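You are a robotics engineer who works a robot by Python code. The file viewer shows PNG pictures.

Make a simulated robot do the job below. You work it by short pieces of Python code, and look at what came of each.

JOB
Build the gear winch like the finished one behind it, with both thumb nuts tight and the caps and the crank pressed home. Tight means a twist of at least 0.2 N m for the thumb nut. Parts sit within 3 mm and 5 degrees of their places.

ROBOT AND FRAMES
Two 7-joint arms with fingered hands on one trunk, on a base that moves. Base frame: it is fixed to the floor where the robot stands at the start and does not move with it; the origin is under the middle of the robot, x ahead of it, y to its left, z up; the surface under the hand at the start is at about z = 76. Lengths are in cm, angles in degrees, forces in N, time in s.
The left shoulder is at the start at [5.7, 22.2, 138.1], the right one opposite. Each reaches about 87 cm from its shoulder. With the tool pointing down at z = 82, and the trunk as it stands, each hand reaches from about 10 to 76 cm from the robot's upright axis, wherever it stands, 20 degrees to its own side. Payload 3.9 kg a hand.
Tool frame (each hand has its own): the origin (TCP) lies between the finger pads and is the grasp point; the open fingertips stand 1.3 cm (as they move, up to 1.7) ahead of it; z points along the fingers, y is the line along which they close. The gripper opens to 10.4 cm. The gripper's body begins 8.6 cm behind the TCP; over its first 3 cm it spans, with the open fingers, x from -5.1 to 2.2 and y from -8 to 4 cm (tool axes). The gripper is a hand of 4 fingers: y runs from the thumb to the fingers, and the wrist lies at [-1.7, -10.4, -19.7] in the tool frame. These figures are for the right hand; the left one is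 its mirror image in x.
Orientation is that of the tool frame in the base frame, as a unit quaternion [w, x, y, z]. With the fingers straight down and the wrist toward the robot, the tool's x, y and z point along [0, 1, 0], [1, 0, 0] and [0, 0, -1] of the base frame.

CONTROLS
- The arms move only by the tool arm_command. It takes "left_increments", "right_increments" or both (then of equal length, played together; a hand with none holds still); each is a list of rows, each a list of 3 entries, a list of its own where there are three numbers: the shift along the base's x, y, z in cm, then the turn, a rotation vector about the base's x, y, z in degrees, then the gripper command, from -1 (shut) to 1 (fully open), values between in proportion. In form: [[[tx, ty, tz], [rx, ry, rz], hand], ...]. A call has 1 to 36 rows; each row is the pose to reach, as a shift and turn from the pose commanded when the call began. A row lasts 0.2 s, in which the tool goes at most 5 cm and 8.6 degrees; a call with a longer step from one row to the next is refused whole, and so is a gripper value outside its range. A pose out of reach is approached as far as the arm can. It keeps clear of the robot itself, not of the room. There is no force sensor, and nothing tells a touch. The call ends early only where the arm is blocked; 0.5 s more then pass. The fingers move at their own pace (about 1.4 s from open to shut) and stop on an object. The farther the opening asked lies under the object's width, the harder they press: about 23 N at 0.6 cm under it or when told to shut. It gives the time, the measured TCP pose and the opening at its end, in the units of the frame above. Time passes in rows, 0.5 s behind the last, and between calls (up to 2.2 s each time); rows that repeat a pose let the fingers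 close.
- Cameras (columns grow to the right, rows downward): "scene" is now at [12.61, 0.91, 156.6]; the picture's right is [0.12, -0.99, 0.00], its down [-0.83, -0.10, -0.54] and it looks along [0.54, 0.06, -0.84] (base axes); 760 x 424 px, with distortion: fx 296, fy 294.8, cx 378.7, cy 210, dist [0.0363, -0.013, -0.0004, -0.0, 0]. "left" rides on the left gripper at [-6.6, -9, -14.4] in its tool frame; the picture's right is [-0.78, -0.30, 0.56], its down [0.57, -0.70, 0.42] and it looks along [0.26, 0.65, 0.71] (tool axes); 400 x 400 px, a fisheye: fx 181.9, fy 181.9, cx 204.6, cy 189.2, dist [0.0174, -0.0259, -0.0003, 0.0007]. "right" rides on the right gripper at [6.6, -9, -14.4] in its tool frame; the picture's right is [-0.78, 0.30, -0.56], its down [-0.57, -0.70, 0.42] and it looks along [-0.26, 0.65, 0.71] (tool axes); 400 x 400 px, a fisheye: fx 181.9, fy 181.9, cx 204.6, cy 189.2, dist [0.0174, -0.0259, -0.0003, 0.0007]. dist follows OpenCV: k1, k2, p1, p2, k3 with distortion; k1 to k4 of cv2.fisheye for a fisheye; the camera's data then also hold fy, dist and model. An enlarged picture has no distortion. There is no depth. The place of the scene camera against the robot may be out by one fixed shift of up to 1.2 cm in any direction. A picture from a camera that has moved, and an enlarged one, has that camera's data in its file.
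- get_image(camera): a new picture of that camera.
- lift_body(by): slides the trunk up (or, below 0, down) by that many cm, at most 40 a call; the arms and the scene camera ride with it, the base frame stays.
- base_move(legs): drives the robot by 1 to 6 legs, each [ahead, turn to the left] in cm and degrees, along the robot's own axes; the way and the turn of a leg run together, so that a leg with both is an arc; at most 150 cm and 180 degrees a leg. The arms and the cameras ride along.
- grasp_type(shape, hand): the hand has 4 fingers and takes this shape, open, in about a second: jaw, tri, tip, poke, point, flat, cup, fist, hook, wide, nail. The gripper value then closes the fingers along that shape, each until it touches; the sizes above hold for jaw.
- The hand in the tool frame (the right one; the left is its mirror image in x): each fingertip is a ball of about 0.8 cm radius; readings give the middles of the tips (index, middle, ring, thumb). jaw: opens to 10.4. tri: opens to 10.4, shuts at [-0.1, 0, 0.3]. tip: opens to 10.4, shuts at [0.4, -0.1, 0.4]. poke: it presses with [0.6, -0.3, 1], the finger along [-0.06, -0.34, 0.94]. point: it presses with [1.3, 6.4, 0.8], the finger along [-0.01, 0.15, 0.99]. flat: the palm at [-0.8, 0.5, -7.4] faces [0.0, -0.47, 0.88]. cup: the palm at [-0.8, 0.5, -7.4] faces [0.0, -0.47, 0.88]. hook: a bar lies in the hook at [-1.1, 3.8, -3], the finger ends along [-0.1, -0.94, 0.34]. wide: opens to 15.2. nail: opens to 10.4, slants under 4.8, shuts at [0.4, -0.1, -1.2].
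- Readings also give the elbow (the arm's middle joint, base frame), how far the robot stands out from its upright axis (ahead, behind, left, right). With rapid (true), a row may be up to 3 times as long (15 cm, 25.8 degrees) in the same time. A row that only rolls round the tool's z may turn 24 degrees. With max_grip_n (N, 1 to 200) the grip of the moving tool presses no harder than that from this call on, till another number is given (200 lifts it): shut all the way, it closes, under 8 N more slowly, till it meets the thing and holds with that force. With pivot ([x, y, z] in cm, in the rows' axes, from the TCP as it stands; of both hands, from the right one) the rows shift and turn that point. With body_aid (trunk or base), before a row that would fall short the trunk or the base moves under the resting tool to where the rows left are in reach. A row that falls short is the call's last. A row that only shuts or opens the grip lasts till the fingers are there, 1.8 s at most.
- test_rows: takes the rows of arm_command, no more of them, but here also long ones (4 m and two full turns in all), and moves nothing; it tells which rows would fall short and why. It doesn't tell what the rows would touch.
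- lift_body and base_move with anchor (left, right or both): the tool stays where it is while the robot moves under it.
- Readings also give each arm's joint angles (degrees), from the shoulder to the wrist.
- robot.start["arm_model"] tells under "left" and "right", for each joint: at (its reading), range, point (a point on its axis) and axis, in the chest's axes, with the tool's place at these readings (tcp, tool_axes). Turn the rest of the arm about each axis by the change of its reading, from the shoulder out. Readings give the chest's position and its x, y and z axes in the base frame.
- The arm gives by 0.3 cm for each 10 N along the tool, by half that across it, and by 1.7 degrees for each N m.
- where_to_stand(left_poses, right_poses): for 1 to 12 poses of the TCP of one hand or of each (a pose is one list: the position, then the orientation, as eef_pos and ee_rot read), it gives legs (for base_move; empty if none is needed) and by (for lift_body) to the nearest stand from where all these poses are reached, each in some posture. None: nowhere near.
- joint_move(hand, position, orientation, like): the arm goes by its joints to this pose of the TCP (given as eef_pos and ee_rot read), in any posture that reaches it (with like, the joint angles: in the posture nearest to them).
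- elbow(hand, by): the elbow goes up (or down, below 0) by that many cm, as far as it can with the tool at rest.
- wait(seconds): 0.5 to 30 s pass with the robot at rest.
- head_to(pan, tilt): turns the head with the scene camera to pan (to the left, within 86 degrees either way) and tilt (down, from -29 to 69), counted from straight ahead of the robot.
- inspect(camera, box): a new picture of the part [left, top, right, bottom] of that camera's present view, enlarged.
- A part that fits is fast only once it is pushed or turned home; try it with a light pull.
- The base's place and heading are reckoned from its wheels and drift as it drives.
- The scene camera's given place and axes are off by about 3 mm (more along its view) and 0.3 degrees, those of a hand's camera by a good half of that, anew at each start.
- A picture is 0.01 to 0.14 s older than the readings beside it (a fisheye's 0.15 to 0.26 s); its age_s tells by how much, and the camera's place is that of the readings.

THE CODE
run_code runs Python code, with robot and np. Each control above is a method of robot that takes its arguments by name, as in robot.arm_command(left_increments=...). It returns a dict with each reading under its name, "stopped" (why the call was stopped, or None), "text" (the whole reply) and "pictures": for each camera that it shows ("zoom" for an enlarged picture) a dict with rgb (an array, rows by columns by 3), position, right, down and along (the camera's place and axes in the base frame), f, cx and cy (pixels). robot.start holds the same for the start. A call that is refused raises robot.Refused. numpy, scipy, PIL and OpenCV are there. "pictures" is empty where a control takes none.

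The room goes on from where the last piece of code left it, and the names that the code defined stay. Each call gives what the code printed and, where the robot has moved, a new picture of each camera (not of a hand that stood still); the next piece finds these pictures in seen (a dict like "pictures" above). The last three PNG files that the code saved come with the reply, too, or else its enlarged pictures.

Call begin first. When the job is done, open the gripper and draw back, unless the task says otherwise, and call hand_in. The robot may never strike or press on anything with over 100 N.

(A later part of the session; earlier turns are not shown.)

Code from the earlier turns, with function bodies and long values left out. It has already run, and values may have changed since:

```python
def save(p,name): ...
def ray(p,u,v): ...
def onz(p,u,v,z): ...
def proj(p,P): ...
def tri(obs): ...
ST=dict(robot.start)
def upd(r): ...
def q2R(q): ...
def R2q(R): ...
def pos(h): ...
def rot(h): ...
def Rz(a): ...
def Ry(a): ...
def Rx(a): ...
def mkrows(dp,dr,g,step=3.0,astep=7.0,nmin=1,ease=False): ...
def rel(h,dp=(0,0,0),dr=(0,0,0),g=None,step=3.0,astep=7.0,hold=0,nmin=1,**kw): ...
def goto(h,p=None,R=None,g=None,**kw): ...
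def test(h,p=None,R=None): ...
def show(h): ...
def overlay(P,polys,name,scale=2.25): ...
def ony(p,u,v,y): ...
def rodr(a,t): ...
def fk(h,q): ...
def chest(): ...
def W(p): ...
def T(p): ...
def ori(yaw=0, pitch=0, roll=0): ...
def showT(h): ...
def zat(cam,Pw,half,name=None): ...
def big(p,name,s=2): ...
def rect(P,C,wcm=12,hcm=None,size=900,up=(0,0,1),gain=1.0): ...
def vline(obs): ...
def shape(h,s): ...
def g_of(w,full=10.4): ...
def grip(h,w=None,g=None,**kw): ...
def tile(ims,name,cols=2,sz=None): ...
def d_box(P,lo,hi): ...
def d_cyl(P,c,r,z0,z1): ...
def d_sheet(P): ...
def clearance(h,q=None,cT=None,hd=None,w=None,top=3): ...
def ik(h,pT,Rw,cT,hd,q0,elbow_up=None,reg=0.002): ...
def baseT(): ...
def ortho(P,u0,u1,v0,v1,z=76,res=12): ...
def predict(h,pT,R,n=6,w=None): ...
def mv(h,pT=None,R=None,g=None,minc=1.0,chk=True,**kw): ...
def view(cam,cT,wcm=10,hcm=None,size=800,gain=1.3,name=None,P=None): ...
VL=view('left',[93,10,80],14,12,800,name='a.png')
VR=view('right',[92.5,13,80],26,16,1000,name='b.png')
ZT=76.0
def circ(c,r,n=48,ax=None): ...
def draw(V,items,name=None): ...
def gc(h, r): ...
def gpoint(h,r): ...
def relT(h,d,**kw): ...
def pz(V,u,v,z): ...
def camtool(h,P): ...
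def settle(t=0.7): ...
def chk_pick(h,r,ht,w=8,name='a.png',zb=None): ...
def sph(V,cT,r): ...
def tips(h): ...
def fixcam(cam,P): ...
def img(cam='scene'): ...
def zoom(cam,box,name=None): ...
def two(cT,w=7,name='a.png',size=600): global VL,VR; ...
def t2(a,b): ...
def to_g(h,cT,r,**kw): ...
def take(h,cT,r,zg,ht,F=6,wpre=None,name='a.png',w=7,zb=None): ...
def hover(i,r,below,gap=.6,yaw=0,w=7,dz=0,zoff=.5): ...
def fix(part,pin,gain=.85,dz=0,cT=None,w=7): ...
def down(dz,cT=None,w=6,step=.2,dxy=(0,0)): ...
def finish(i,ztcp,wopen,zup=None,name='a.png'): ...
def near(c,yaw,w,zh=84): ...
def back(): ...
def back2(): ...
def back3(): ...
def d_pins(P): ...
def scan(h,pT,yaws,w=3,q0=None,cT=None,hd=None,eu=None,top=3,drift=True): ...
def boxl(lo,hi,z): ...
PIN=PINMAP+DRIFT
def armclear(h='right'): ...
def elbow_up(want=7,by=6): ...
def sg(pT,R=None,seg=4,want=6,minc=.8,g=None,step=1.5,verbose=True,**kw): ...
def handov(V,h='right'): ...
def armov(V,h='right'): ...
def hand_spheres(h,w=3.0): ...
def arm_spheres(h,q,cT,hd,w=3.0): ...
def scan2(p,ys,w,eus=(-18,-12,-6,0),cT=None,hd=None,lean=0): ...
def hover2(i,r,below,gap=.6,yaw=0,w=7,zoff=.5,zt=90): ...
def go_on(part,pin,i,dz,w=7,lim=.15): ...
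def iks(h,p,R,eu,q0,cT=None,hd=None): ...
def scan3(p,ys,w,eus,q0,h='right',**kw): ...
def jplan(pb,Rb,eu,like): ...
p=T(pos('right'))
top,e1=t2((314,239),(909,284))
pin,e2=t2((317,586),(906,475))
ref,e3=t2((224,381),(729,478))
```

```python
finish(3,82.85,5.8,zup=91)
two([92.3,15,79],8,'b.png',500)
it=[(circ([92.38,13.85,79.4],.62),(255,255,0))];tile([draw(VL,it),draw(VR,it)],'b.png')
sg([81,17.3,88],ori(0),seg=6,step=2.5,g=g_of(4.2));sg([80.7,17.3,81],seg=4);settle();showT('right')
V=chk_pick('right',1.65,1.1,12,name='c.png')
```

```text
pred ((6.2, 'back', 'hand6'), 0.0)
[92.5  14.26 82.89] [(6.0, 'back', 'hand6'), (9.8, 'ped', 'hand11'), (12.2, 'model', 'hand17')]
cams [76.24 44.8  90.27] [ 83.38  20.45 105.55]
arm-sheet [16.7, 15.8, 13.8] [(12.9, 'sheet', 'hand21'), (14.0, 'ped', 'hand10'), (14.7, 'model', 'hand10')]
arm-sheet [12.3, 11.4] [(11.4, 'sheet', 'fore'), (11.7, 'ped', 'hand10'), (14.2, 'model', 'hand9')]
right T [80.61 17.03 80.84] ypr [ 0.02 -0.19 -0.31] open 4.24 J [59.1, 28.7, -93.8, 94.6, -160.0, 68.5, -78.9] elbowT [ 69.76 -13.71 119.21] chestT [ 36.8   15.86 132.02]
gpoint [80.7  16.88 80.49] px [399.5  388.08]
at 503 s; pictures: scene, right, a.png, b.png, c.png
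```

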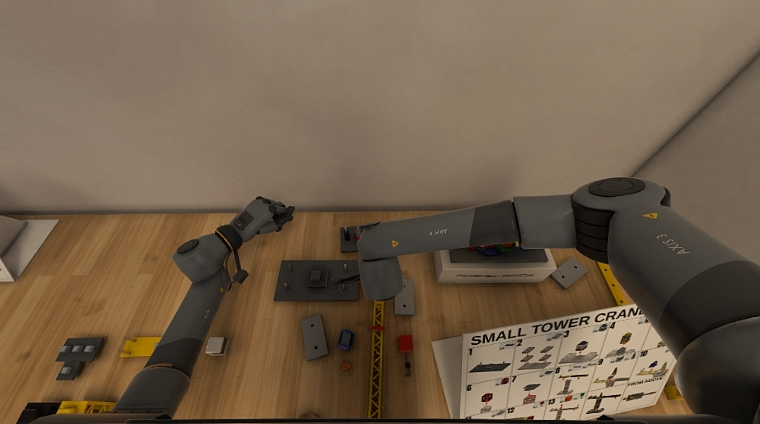

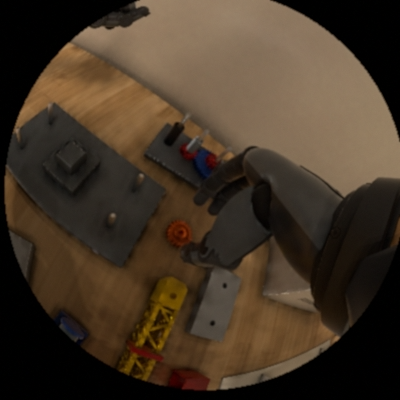

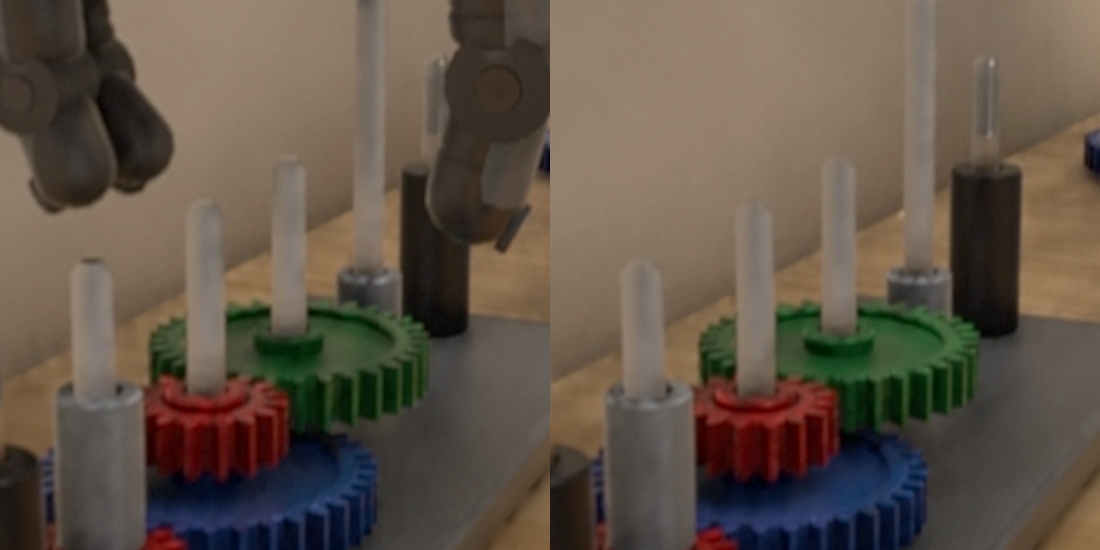

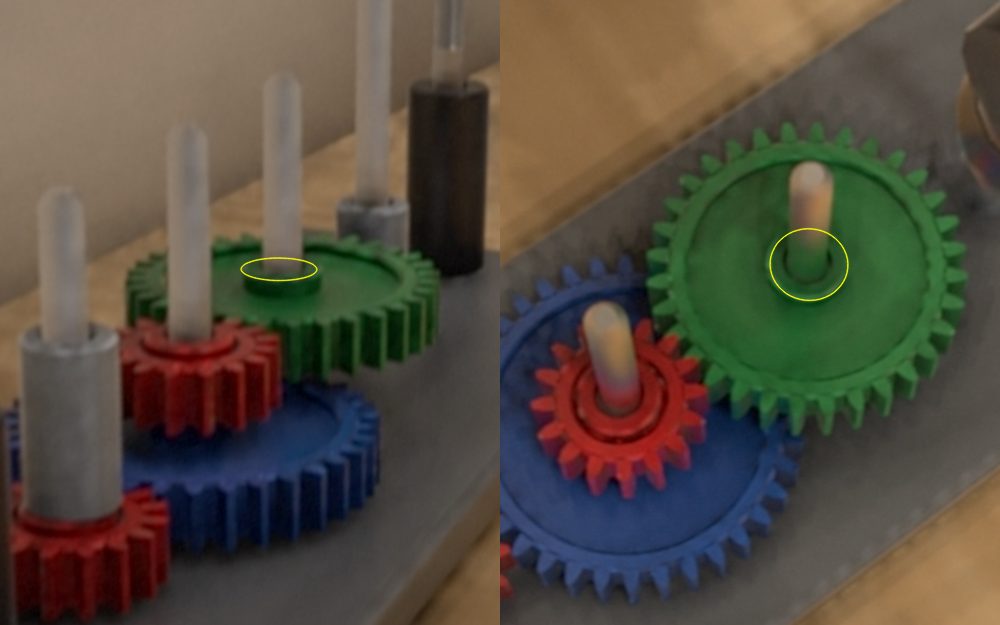

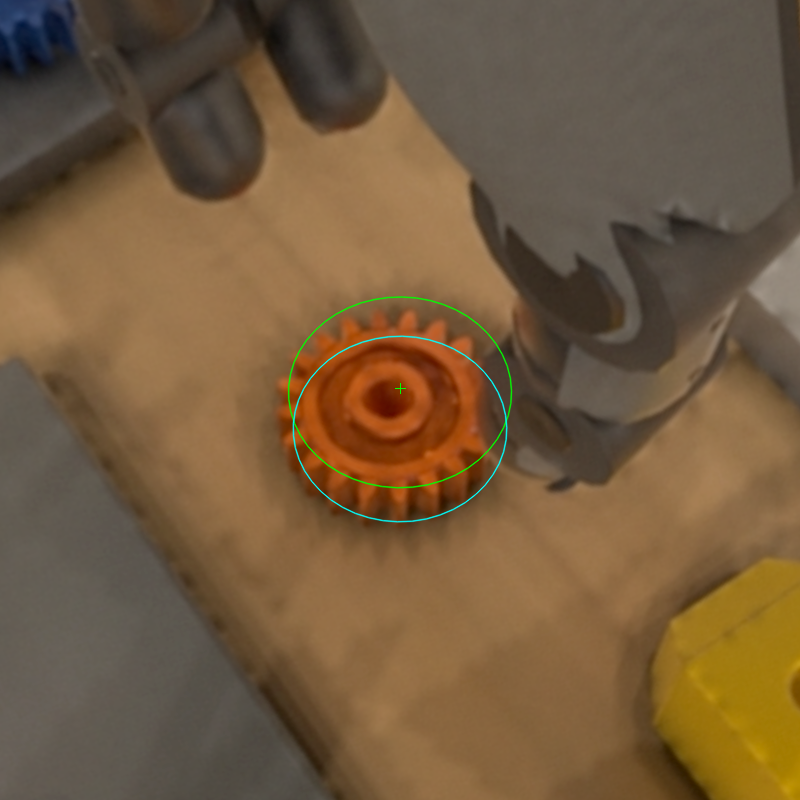

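```python
c=pz(V,388,398,77.2);print(c,pz(V,657,715,78),pz(V,670,617,77.5),pz(V,20,358,76.9))
sg([c[0],c[1]+.15,79.8],ori(-20),step=.8);settle()
take('right',c,1.65,ZT+.85,1.1,8,None,w=10);showT('right')
```

```text
[80.62 17.15 77.2 ] [74.55 17.43 78.  ] [75.54 16.23 77.5 ] [84.63 21.13 76.9 ]
arm-sheet [11.9, 12.9] [(11.1, 'ped', 'hand9'), (12.9, 'sheet', 'fore'), (13.5, 'model', 'hand9')]
residual [ 0.05 -0.11  0.06]
residual [ 0.03 -0.04  0.06]
gpoint [80.59 17.19 76.79] px [399.5  383.67]
open 1.98 [[0.78, 1.41, 0.39], [-1.08, 1.6, 0.42], [-2.97, -0.7, -5.5], [0.09, -2.35, 0.31]]
gpoint [80.61 17.19 76.8 ] px [399.5  383.67]
right T [80.57 17.36 77.15] ypr [-19.78   0.15   0.18] open 1.98 J [65.7, 15.2, -104.6, 80.0, -149.1, 73.0, -55.8] elbowT [ 71.24  -6.43 119.67] chestT [ 36.72  15.73 131.88]
at 510 s; pictures: scene, right, a.png
```

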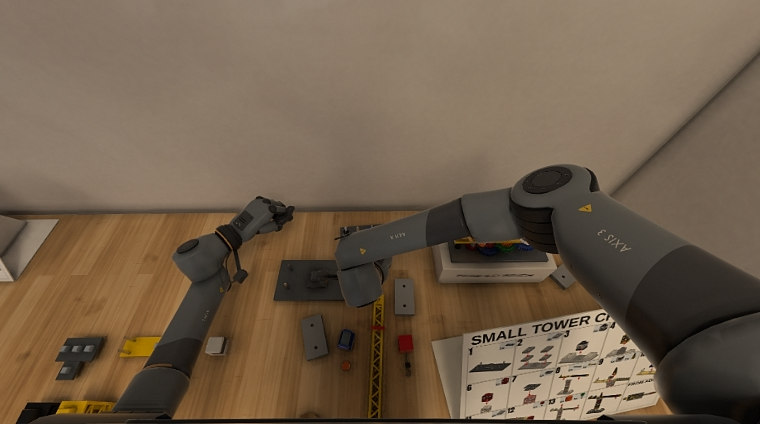

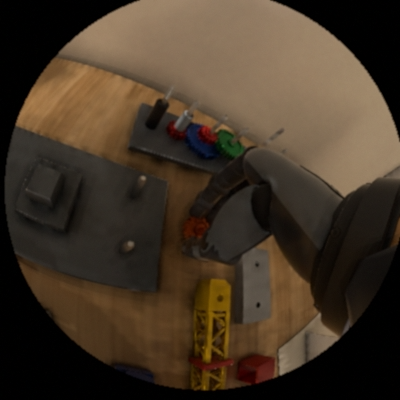

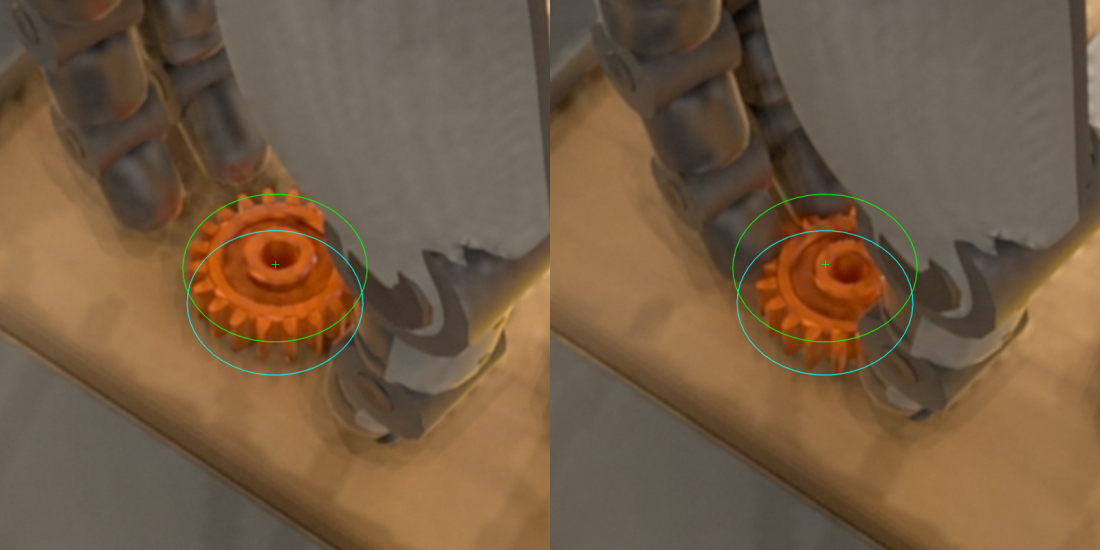

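```python
relT('right',[0,0,1.5],step=.5);p=T(pos('right'));sg([p[0],p[1],88],seg=5,step=1.5,verbose=False)
hover2(3,1.65,.85,gap=.8,yaw=0,w=9,zoff=-.5,zt=89);print(ST['right_fingertips'])
```

```text
right T [92.35 14.   84.39] ypr [-0.39  0.15 -0.17] open 1.73 J [76.3, 29.0, -103.5, 79.5, -140.5, 50.6, -83.3] elbowT [ 73.41 -11.52 127.16] chestT [ 36.76  15.75 131.91]
[(6.8, 'back', 'hand5'), (10.2, 'ped', 'hand11'), (12.6, 'model', 'hand16')]
cams [76.24 44.8  90.27] [83.59 20.61 98.8 ]
[[0.78, 1.41, 0.39], [-1.15, 1.61, 0.31], [-3.07, -0.42, -6.4], [0.05, -2.3, 0.37]]
at 520 s; pictures: scene, right, a.png
```

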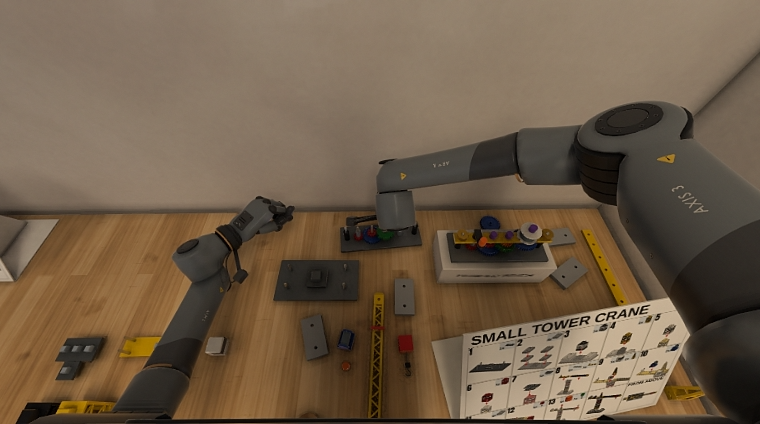

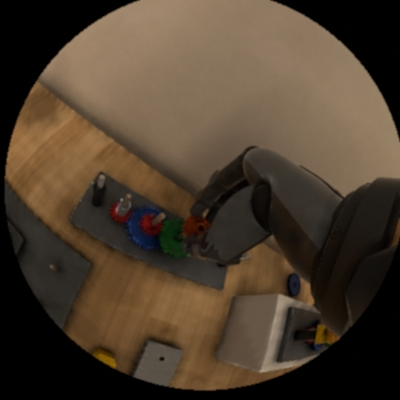

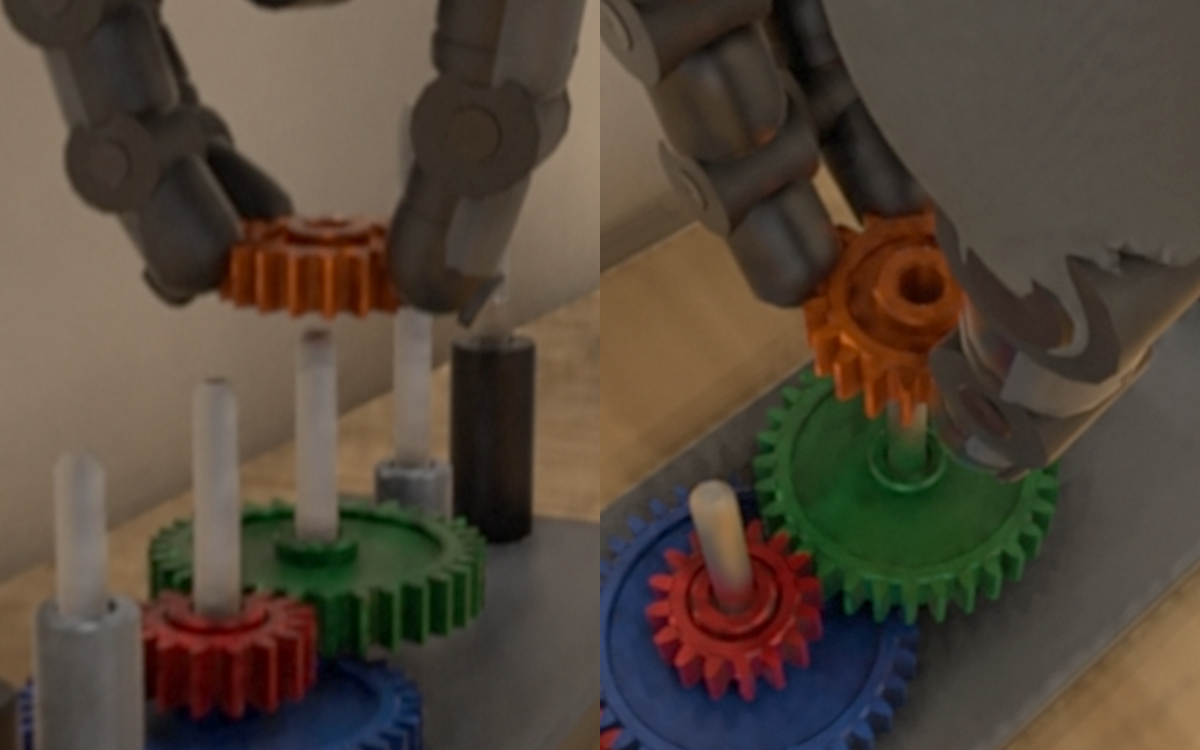

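```python
top,e1=t2((329,224),(921,284));pin,e2=t2((317,541),(907,454));ref,e3=t2((216,382),(712,493));print(top,e1,pin,e2,ref+PIN[3]-PIN[2],e3)
go_on(top,(pin+ref+PIN[3]-PIN[2])/2,3,1.4,w=8,lim=.13)
```

```text
[92.22 13.79 84.25] 0.08 [92.45 13.8  79.32] 0.11 [92.37 13.85 82.65] 0.06
offset [0.18 0.03 0.  ]
moved [ 0.31  0.18 -0.09]
cams [76.24 44.8  90.28] [83.77 20.61 98.79]
at 521 s; pictures: scene, a.png
```

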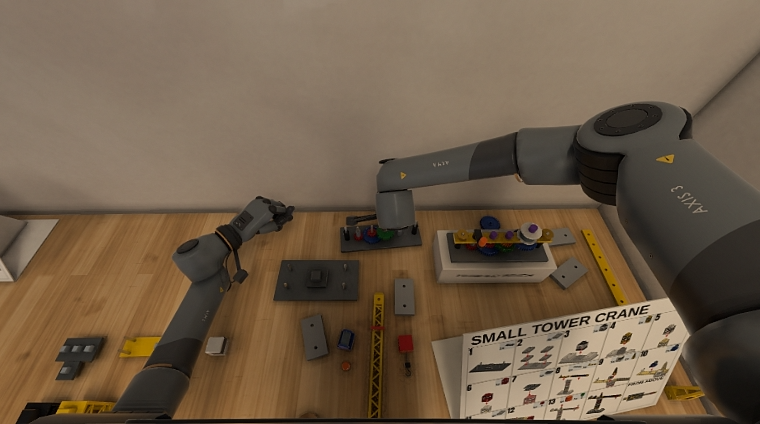

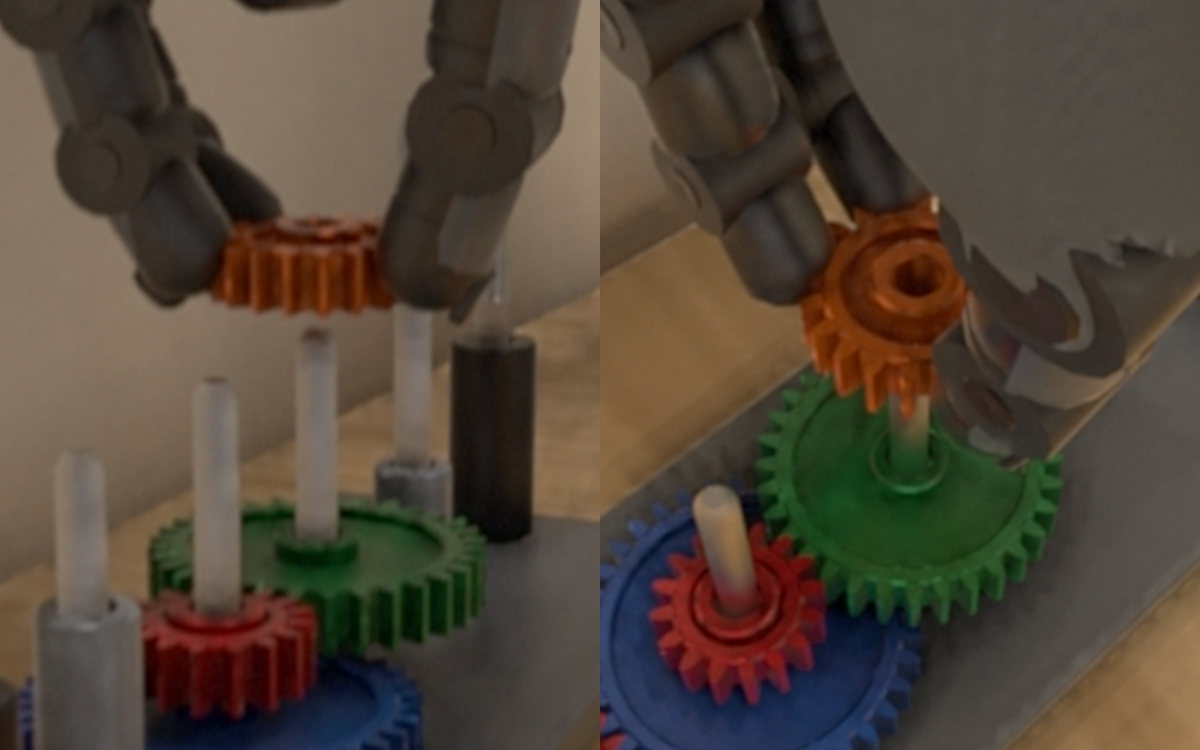

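```python
top,e1=t2((319,224),(917,275));pin,e2=t2((317,541),(909,457));ref,e3=t2((216,382),(714,498));print(top,e1,pin,e2,ref+PIN[3]-PIN[2],e3)
go_on(top,(pin+ref+PIN[3]-PIN[2])/2,3,1.35,w=8,lim=.17)
```

```text
[92.42 13.72 84.22] 0.07 [92.4  13.82 79.33] 0.08 [92.34 13.87 82.65] 0.05
offset [-0.05  0.13  0.  ]
moved [-0.07  0.07 -1.27] 1.91
cams [76.25 44.81 90.27] [83.64 20.73 97.59]
at 523 s; pictures: scene, right, a.png
```

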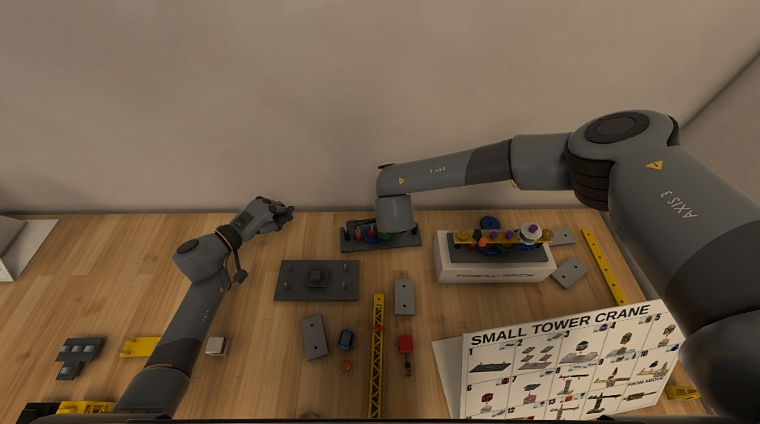

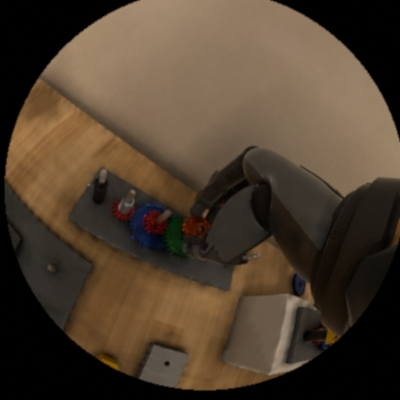

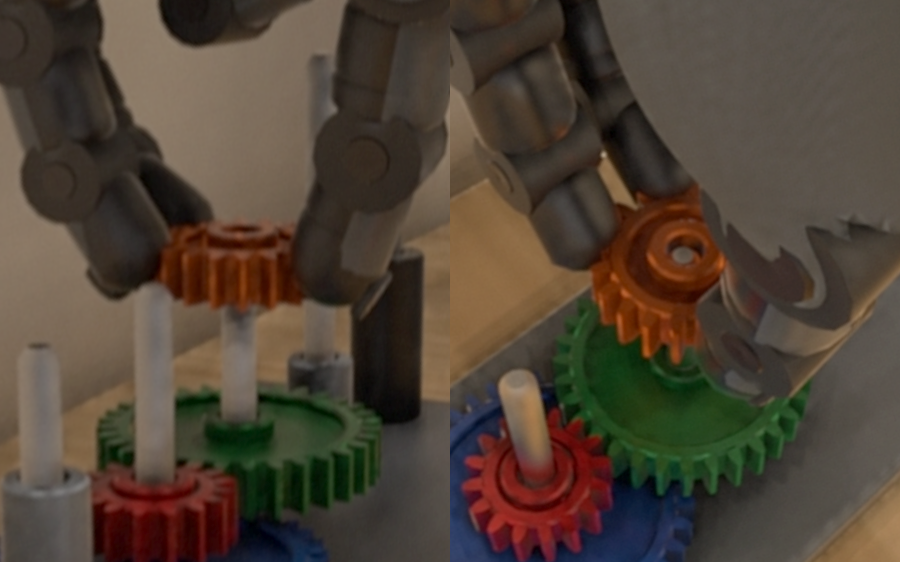

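```python
finish(3,82.8,4.2,zup=91,name='b.png')
sg([95.5,0,95],ori(-55),seg=6,step=2.5,g=g_of(6.6));sg([96.1,-16.8,95],ori(-68),seg=5);sg([96.1,-16.8,83],seg=3);settle();showT('right')
V=view('right',[96.1,-16.9,77],16,16,700,name='a.png')
```

```text
pred ((6.7, 'back', 'hand5'), 0.0)
[92.6  14.35 82.84] [(6.7, 'back', 'hand5'), (9.8, 'ped', 'hand11'), (12.3, 'model', 'hand17')]
arm-sheet [22.0, 23.1, 24.3, 24.4] [(2.9, 'back', 'hand5'), (9.6, 'model', 'hand2'), (10.5, 'ped', 'hand2')]
arm-sheet [24.7, 25.0, 24.9, 24.5] [(3.0, 'back', 'hand19'), (7.9, 'model', 'hand11'), (10.2, 'ped', 'hand2')]
arm-sheet [23.0, 21.3, 19.6, 17.7] [(2.9, 'back', 'hand19'), (3.5, 'ped', 'hand11'), (4.6, 'model', 'hand11')]
right T [ 96.09 -16.79  83.06] ypr [-68.     0.08  -0.14] open 6.76 J [66.8, 47.3, -99.6, 63.8, -124.3, 64.7, -61.6] elbowT [ 69.42 -21.12 126.01] chestT [ 36.76  15.74 131.91]
at 542 s; pictures: scene, right, b.png, a.png
```

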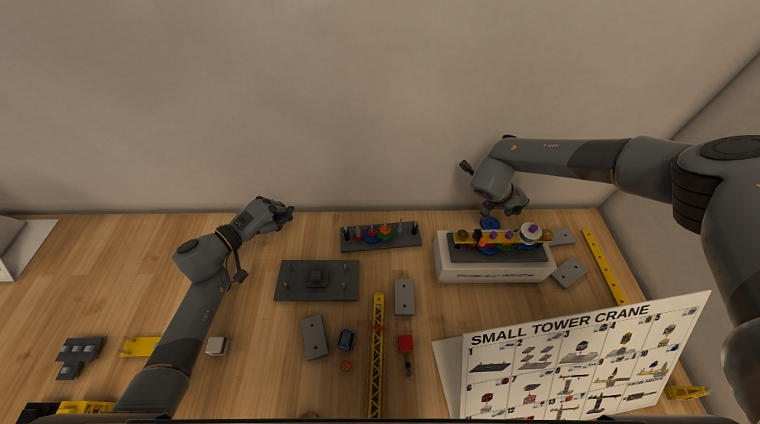

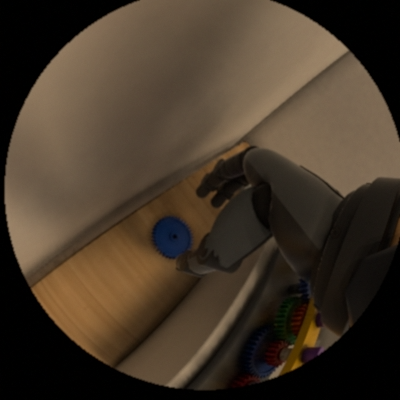

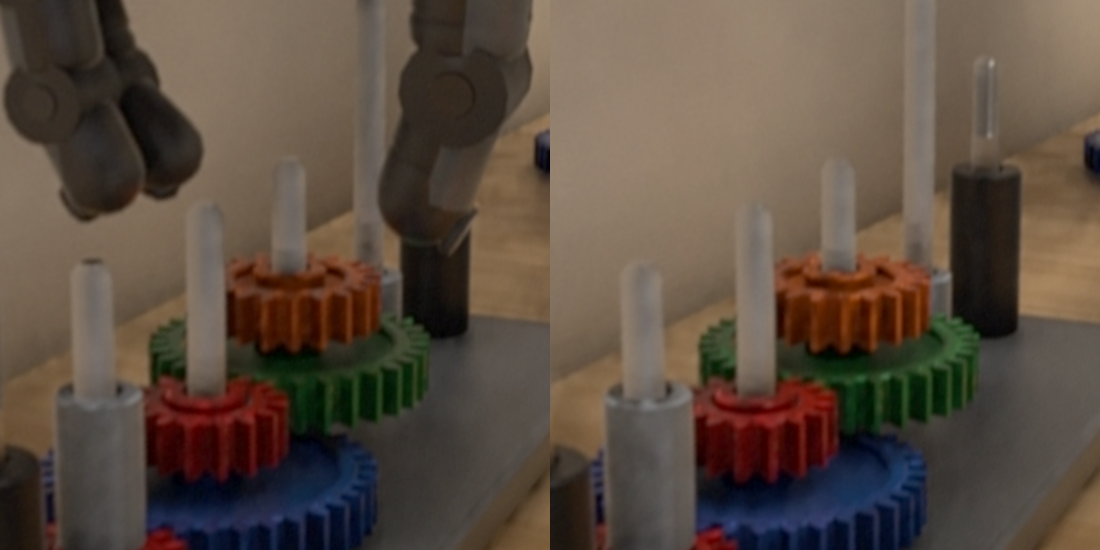

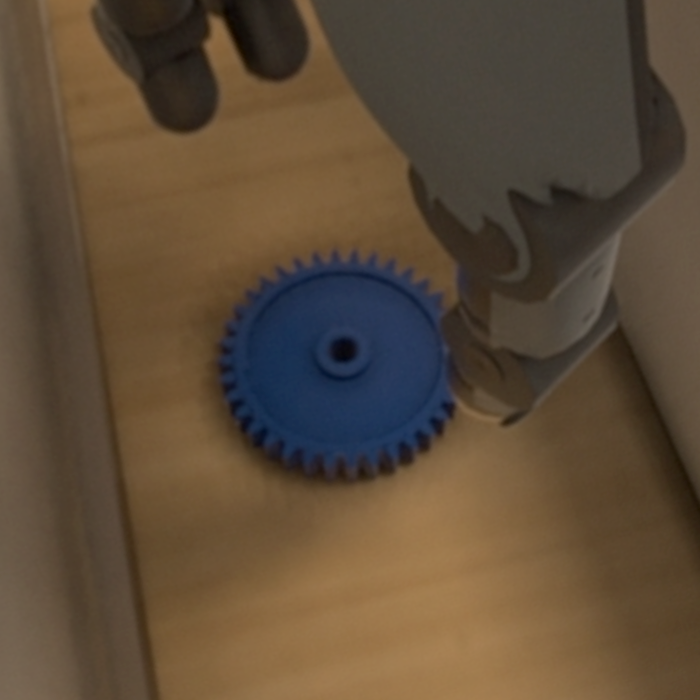

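```python
c=pz(V,343,349,77.2);print(c)
sg([c[0]+.1,c[1]+.15,79.3],seg=2,step=.9);settle()
take('right',c,2.85,ZT+.88,1.1,10,None,w=12);showT('right');print(clearance('right'))
```

```text
[ 96.27 -16.84  77.2 ]
arm-sheet [16.6, 15.5] [(2.5, 'ped', 'hand11'), (2.7, 'back', 'hand19'), (3.3, 'model', 'hand16')]
residual [-0.09  0.05  0.03]
gpoint [ 96.35 -16.9   76.85] px [399.5  386.08]
open 4.71 [[0.89, 2.71, 0.5], [-1.12, 2.89, 0.4], [-3.0, -0.68, -5.39], [0.0, -3.68, 0.35]]
gpoint [ 96.3  -16.94  76.86] px [399.5  386.22]
right T [ 96.41 -16.83  77.21] ypr [-68.     0.11  -0.03] open 4.71 J [61.2, 38.2, -99.1, 49.6, -125.5, 59.2, -63.2] elbowT [ 69.39 -18.03 121.99] chestT [ 36.73  15.75 131.92]
[(2.3, 'model', 'hand17'), (2.6, 'back', 'hand19'), (2.6, 'ped', 'hand11')]
at 547 s; pictures: scene, right, a.png
```

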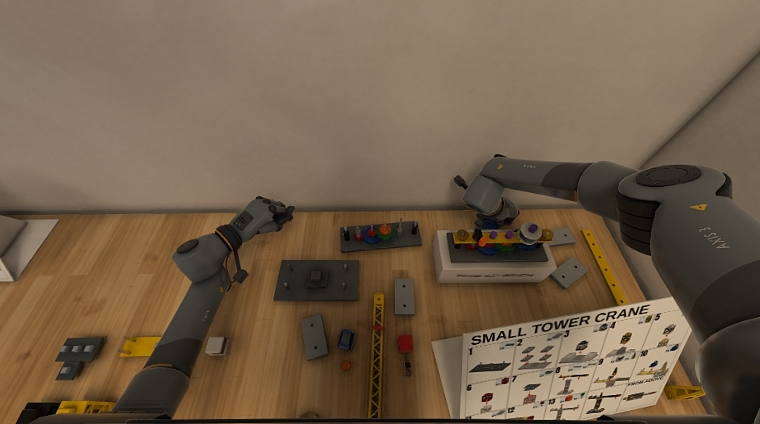

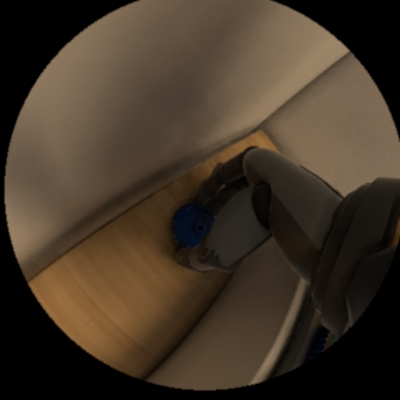

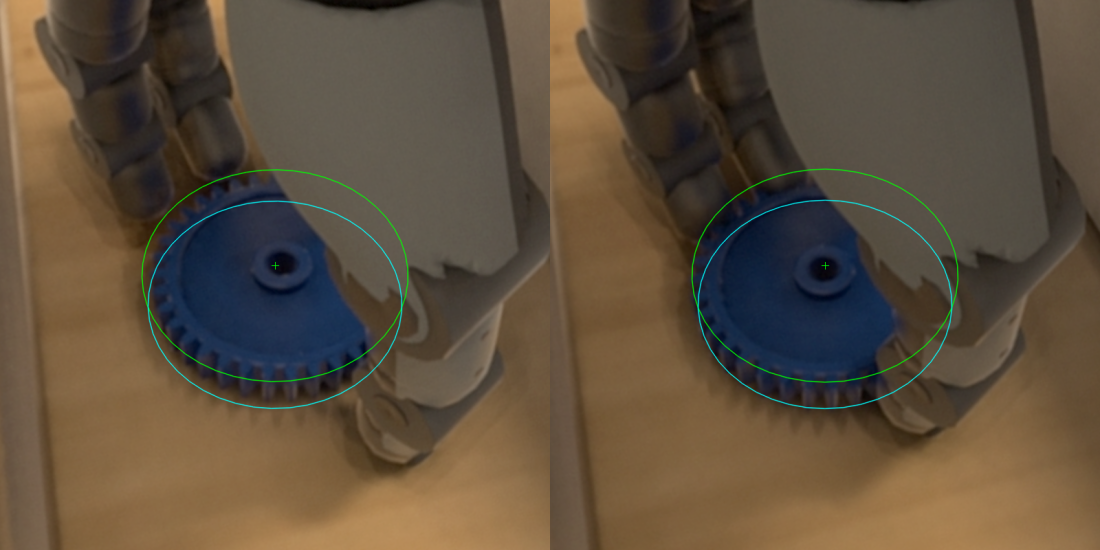

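```python
relT('right',[0,0,.2],nmin=2,hold=4);print(ST['right_fingertips'],ST['right_opening'])
relT('right',[0,0,1.3],step=.4);settle();print(ST['right_fingertips'],ST['right_opening'])
g=gpoint('right',2.85);V=view('right',g,11,11,600);draw(V,[(circ(g+[0,0,.25],2.85),(0,255,0))],'a.png')
```

```text
[[0.89, 2.56, 0.51], [-1.11, 2.6, 0.42], [-2.95, -0.49, -6.3], [-0.02, -3.63, 0.25]] 4.07
[[0.89, 2.56, 0.51], [-1.11, 2.6, 0.42], [-3.02, -0.48, -6.39], [-0.02, -3.63, 0.25]] 4.07
at 551 s; pictures: scene, right, a.png
```

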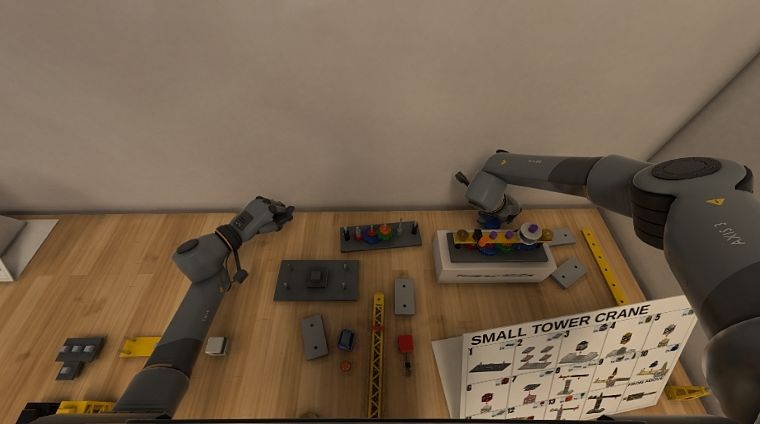

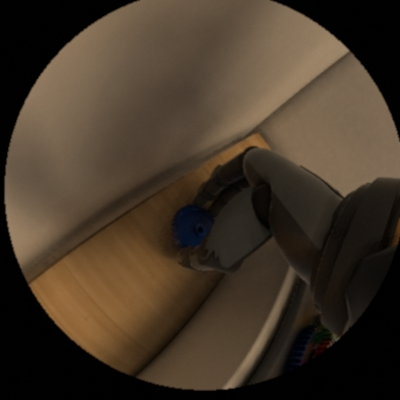

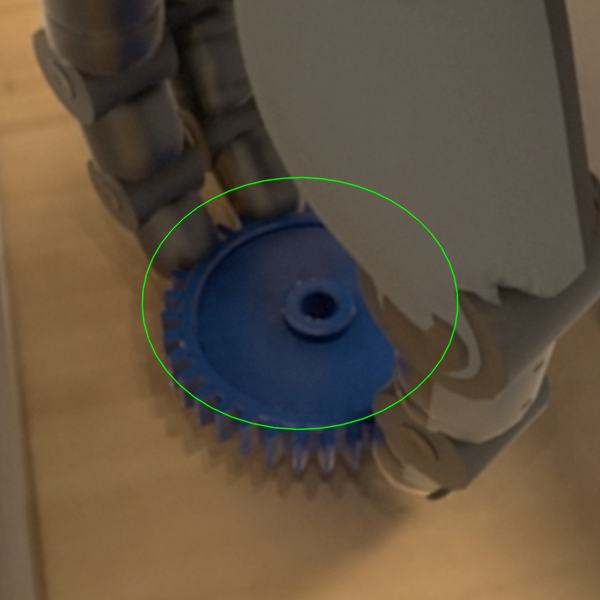

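```python
p=T(pos('right'));sg([p[0],p[1],95],seg=5,step=1.5);sg([95,0,94],ori(-45),seg=6,step=2.5,verbose=False)
PIN[:,:2]+=[-.1,-.15];PIN[:,2]+=.15
hover2(4,2.85,.9,gap=.8,yaw=0,w=11,zoff=-1.5,zt=92);print(ST['right_fingertips'])
```

```text
arm-sheet [17.5, 19.9, 22.3, 24.5] [(2.6, 'back', 'hand19'), (8.2, 'model', 'hand11'), (10.8, 'ped', 'hand2')]
right T [92.63  9.93 87.47] ypr [-0.15  0.04  0.48] open 4.18 J [77.7, 39.7, -102.3, 88.6, -139.9, 49.7, -85.9] elbowT [ 72.37 -16.29 129.57] chestT [ 36.76  15.75 131.91]
[(5.7, 'back', 'hand5'), (8.6, 'ped', 'hand2'), (9.9, 'model', 'hand11')]
cams [76.24 44.8  90.28] [ 83.56  16.14 102.12]
[[0.84, 2.57, 0.38], [-1.14, 2.56, 0.34], [-3.03, -0.47, -6.49], [0.02, -3.65, 0.33]]
at 564 s; pictures: scene, right, a.png
```

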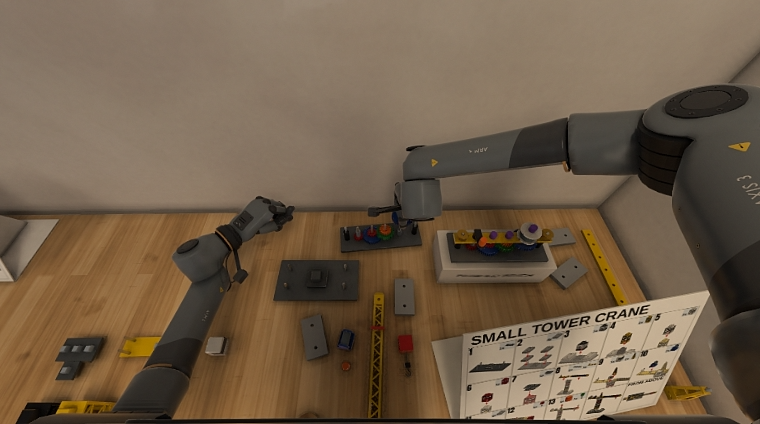

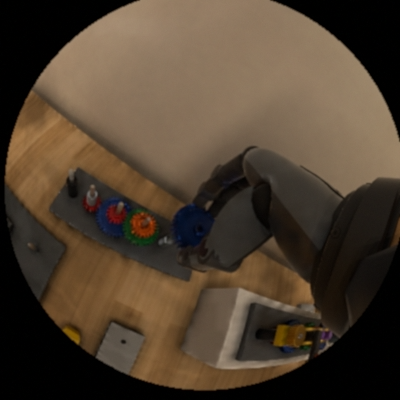

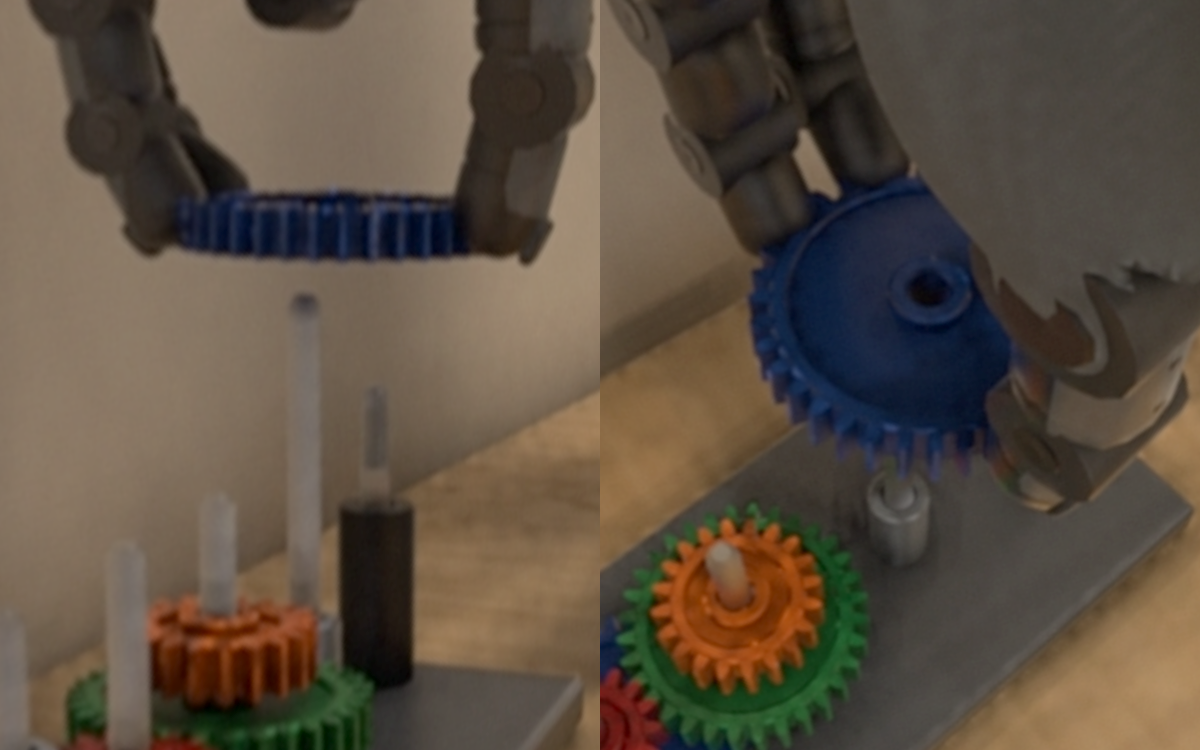

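```python
top,e1=t2((335,194),(930,288));pin,e2=t2((305,617),(898,493));ref,e3=t2((217,496),(723,552));print(top,e1,pin,e2,ref+PIN[4]-PIN[3],e3)
fix(top,(pin+ref+PIN[4]-PIN[3])/2,gain=.97,dz=-.2,cT=PIN[4]+[0,0,-2],w=10)
```

```text
[92.13  9.54 87.37] 0.0 [92.63  9.79 79.52] 0.02 [92.61  9.74 85.61] 0.02
offset [0.5  0.22 0.  ]
moved [ 0.49  0.2  -0.13]
cams [76.24 44.8  90.28] [ 84.12  16.35 101.85]
at 566 s; pictures: scene, right, a.png
```

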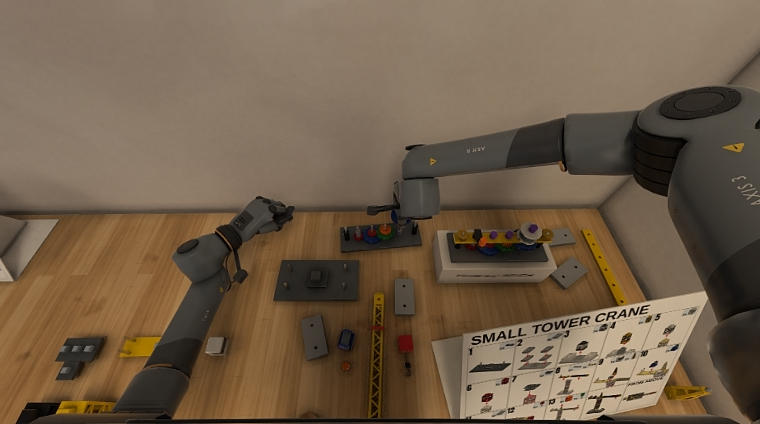

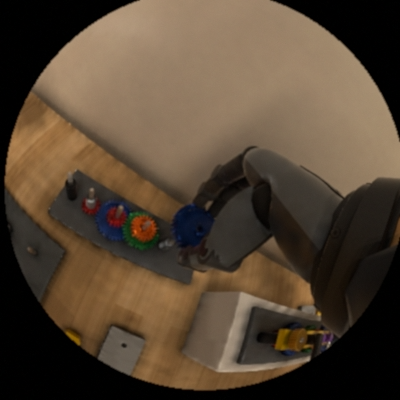

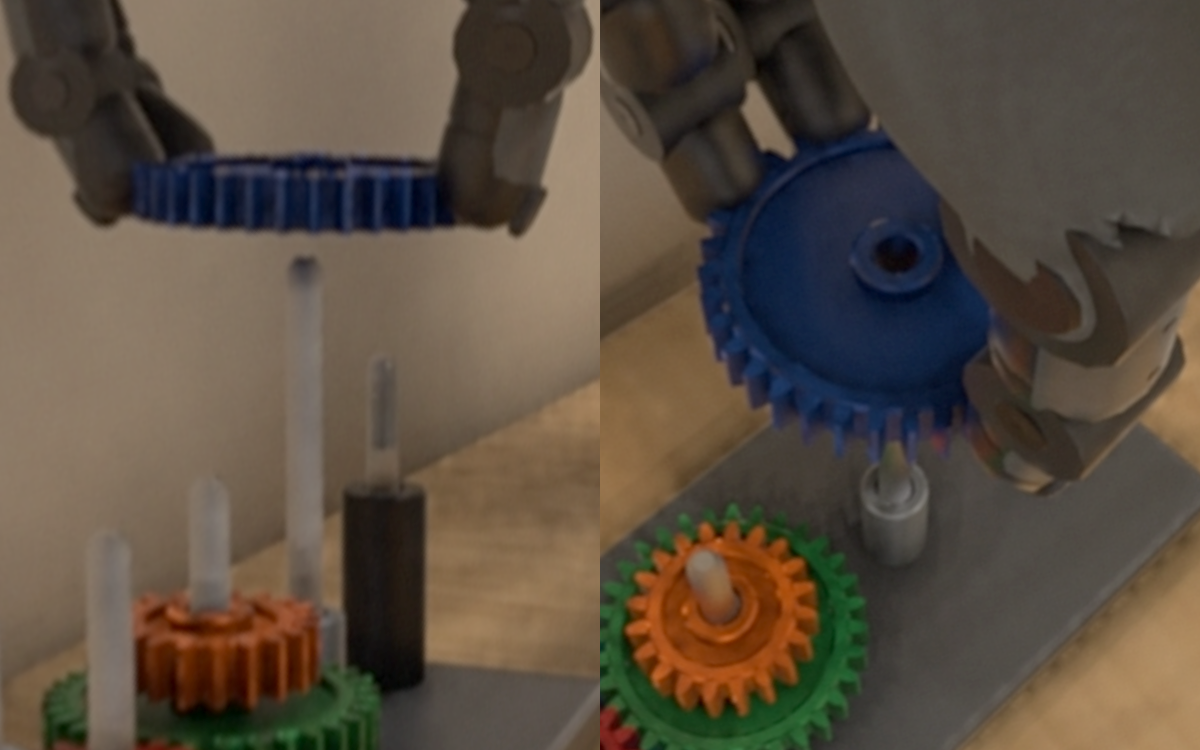

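```python
top,e1=t2((306,159),(896,254));pin,e2=t2((305.5,611),(894,488));ref,e3=t2((208,478),(703,560));print(top,e1,pin,e2,ref+PIN[4]-PIN[3],e3)
go_on(top,(pin+ref+PIN[4]-PIN[3])/2,4,1.45,w=9,lim=.15)
```

```text
[92.64  9.8  87.17] 0.04 [92.66  9.82 79.55] 0.06 [92.69  9.75 85.64] 0.04
offset [ 0.04 -0.01  0.  ]
moved [ 0.1  -0.04 -1.48] 4.18
cams [76.24 44.8  90.28] [ 84.26  16.36 100.43]
at 568 s; pictures: scene, right, a.png
```

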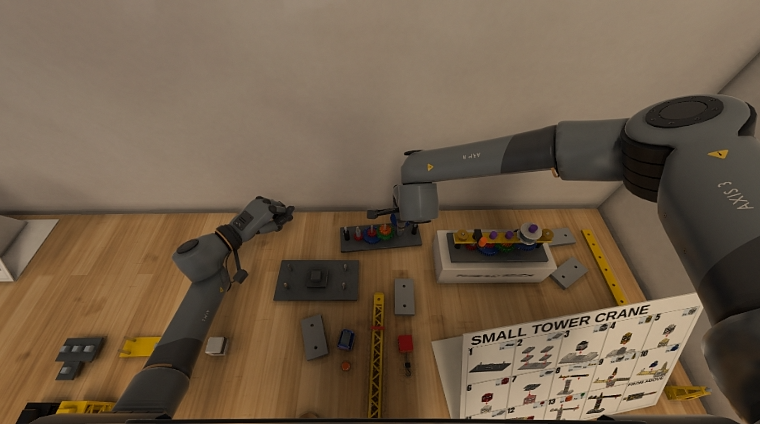

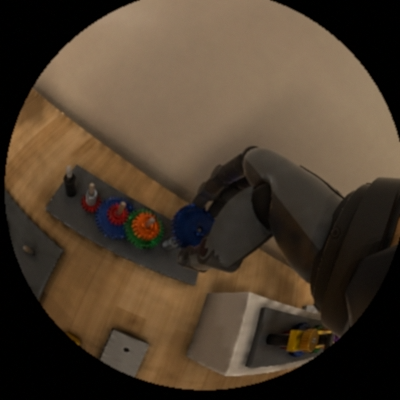

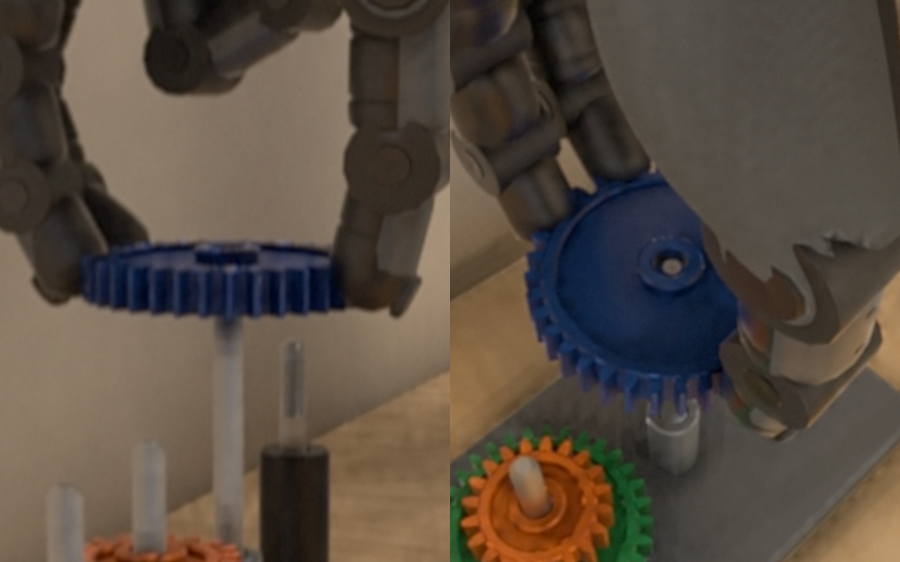

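```python
finish(4,82.2,6.4,zup=92,name='b.png')
two([92.5,11,80],9,'a.png',500)
it=[(circ([92.65,9.8,80.65],.62),(255,255,0))];tile([draw(VL,it),draw(VR,it)],'a.png')
for n,p,w in[('white1',[48.4,-47.2,77.2],2.4),('cap3',[38.8,-42.7,77.3],2.8),('cap1',[41,-30.6,77.3],2.8),('nut2',[38.6,-20.3,77.3],3.8)]:
    print(n);scan3(p,[-60,-80,-100,-120],w,(128,),[-30,80,-20,100,-150,70,-80])
```

```text
pred ((5.1, 'back', 'hand5'), 0.0)
[93.16 10.01 82.34] [(5.0, 'back', 'hand5'), (6.1, 'ped', 'hand11'), (8.3, 'model', 'hand17')]
cams [76.24 44.8  90.27] [ 84.28  16.25 106.55]
white1
  -60 ez 125.5 err 0.01 [ -58.   59.    9.   88. -162.   19. -100.] [(0.3, 'rwall', 'hand9'), (1.1, 'tower', 'hand7'), (4.9, 'sheet', 'hand2'), (5.8, 'stand', 'hand12')]
  -80 ez 122.7 err 0.21 [ -55.   52.   14.   92. -162.   37.  -93.] [(1.0, 'rwall', 'hand9'), (2.2, 'tower', 'hand7'), (4.0, 'sheet', 'hand19'), (5.0, 'stand', 'hand12')]
  -100 ez 128.0 err 0.0 [ -44.   79.  -14.   91. -153.   48.  -50.] [(1.3, 'sheet', 'hand19'), (1.4, 'rwall', 'hand5'), (1.6, 'tower', 'hand14'), (4.4, 'stand', 'hand12')]
  -120 ez 128.0 err 0.0 [ -31.   83.  -28.   86. -136.   54.  -40.] [(0.0, 'sheet', 'hand19'), (0.6, 'tower', 'hand14'), (1.4, 'rwall', 'hand5'), (4.2, 'stand', 'hand12')]
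cap3
  -60 ez 120.2 err 0.86 [ -64.   24.   26.   88. -127.   14. -170.] [(4.8, 'rwall', 'hand9'), (9.1, 'tower', 'hand5'), (10.0, 'sheet', 'hand3'), (10.2, 'stand', 'hand3')]
  -80 ez 120.1 err 0.02 [ -64.   23.   28.   98. -161.   29. -121.] [(5.6, 'rwall', 'hand9'), (10.5, 'tower', 'hand5'), (11.5, 'sheet', 'hand3'), (11.7, 'stand', 'hand3')]
  -100 ez 131.5 err 1.1 [ -48.   87.  -28.  101. -162.   46.  -26.] [(5.4, 'rwall', 'hand5'), (8.4, 'sheet', 'hand19'), (10.4, 'tower', 'hand18'), (10.9, 'stand', 'hand12')]
  -120 ez 128.0 err 0.0 [ -59.   68.   -3.   98. -153.   56.  -41.] [(5.7, 'rwall', 'hand5'), (7.4, 'sheet', 'hand19'), (7.9, 'tower', 'hand18'), (10.3, 'stand', 'hand12')]
cap1
  -60 ez 116.6 err 2.0 [ -64.   -4.   29.  107. -151.   23. -170.] [(5.2, 'sheet', 'hand3'), (6.0, 'stand', 'hand3'), (12.3, 'tower', 'hand5'), (16.4, 'rwall', 'hand9')]
  -80 ez 131.0 err 6.66 [ -21.   93.  -55.  118. -162.   58.  -31.] [(3.4, 'sheet', 'hand19'), (6.0, 'stand', 'hand3'), (9.5, 'rwall', 'elbow'), (10.4, 'tower', 'hand7')]
  -100 ez 125.2 err 0.02 [  48.   70. -142.  115. -162.   64.   27.] [(5.3, 'sheet', 'hand19'), (9.1, 'stand', 'hand12'), (13.7, 'rwall', 'elbow'), (14.2, 'tower', 'hand5')]
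  -120 ez 128.0 err 0.0 [ -15.   87.  -62.  114. -152.   66.   -1.] [(3.7, 'sheet', 'hand19'), (8.1, 'stand', 'hand12'), (9.7, 'rwall', 'elbow'), (15.2, 'tower', 'hand5')]
nut2
  -60 ez 115.9 err 7.19 [ -64.  -17.   26.  109. -162.   22. -170.] [(3.0, 'sheet', 'hand5'), (5.1, 'stand', 'hand5'), (17.8, 'tower', 'hand5'), (23.6, 'rwall', 'hand9')]
  -80 ez 115.4 err 0.34 [  43.   43. -145.  117. -162.   88.   34.] [(3.6, 'sheet', 'elbow'), (10.4, 'stand', 'hand3'), (22.5, 'model', 'elbow'), (22.9, 'tower', 'hand5')]
  -100 ez 119.5 err 0.03 [  32.   64. -124.  120. -162.   83.   25.] [(5.8, 'sheet', 'hand19'), (11.4, 'stand', 'hand12'), (15.2, 'rwall', 'elbow'), (23.3, 'tower', 'hand5')]
  -120 ez 122.3 err 0.02 [ -20.   74.  -60.  121. -162.   83.    4.] [(4.3, 'sheet', 'hand19'), (10.2, 'stand', 'hand12'), (12.1, 'rwall', 'elbow'), (24.2, 'tower', 'hand5')]
at 575 s; pictures: scene, right, b.png, a.png
```

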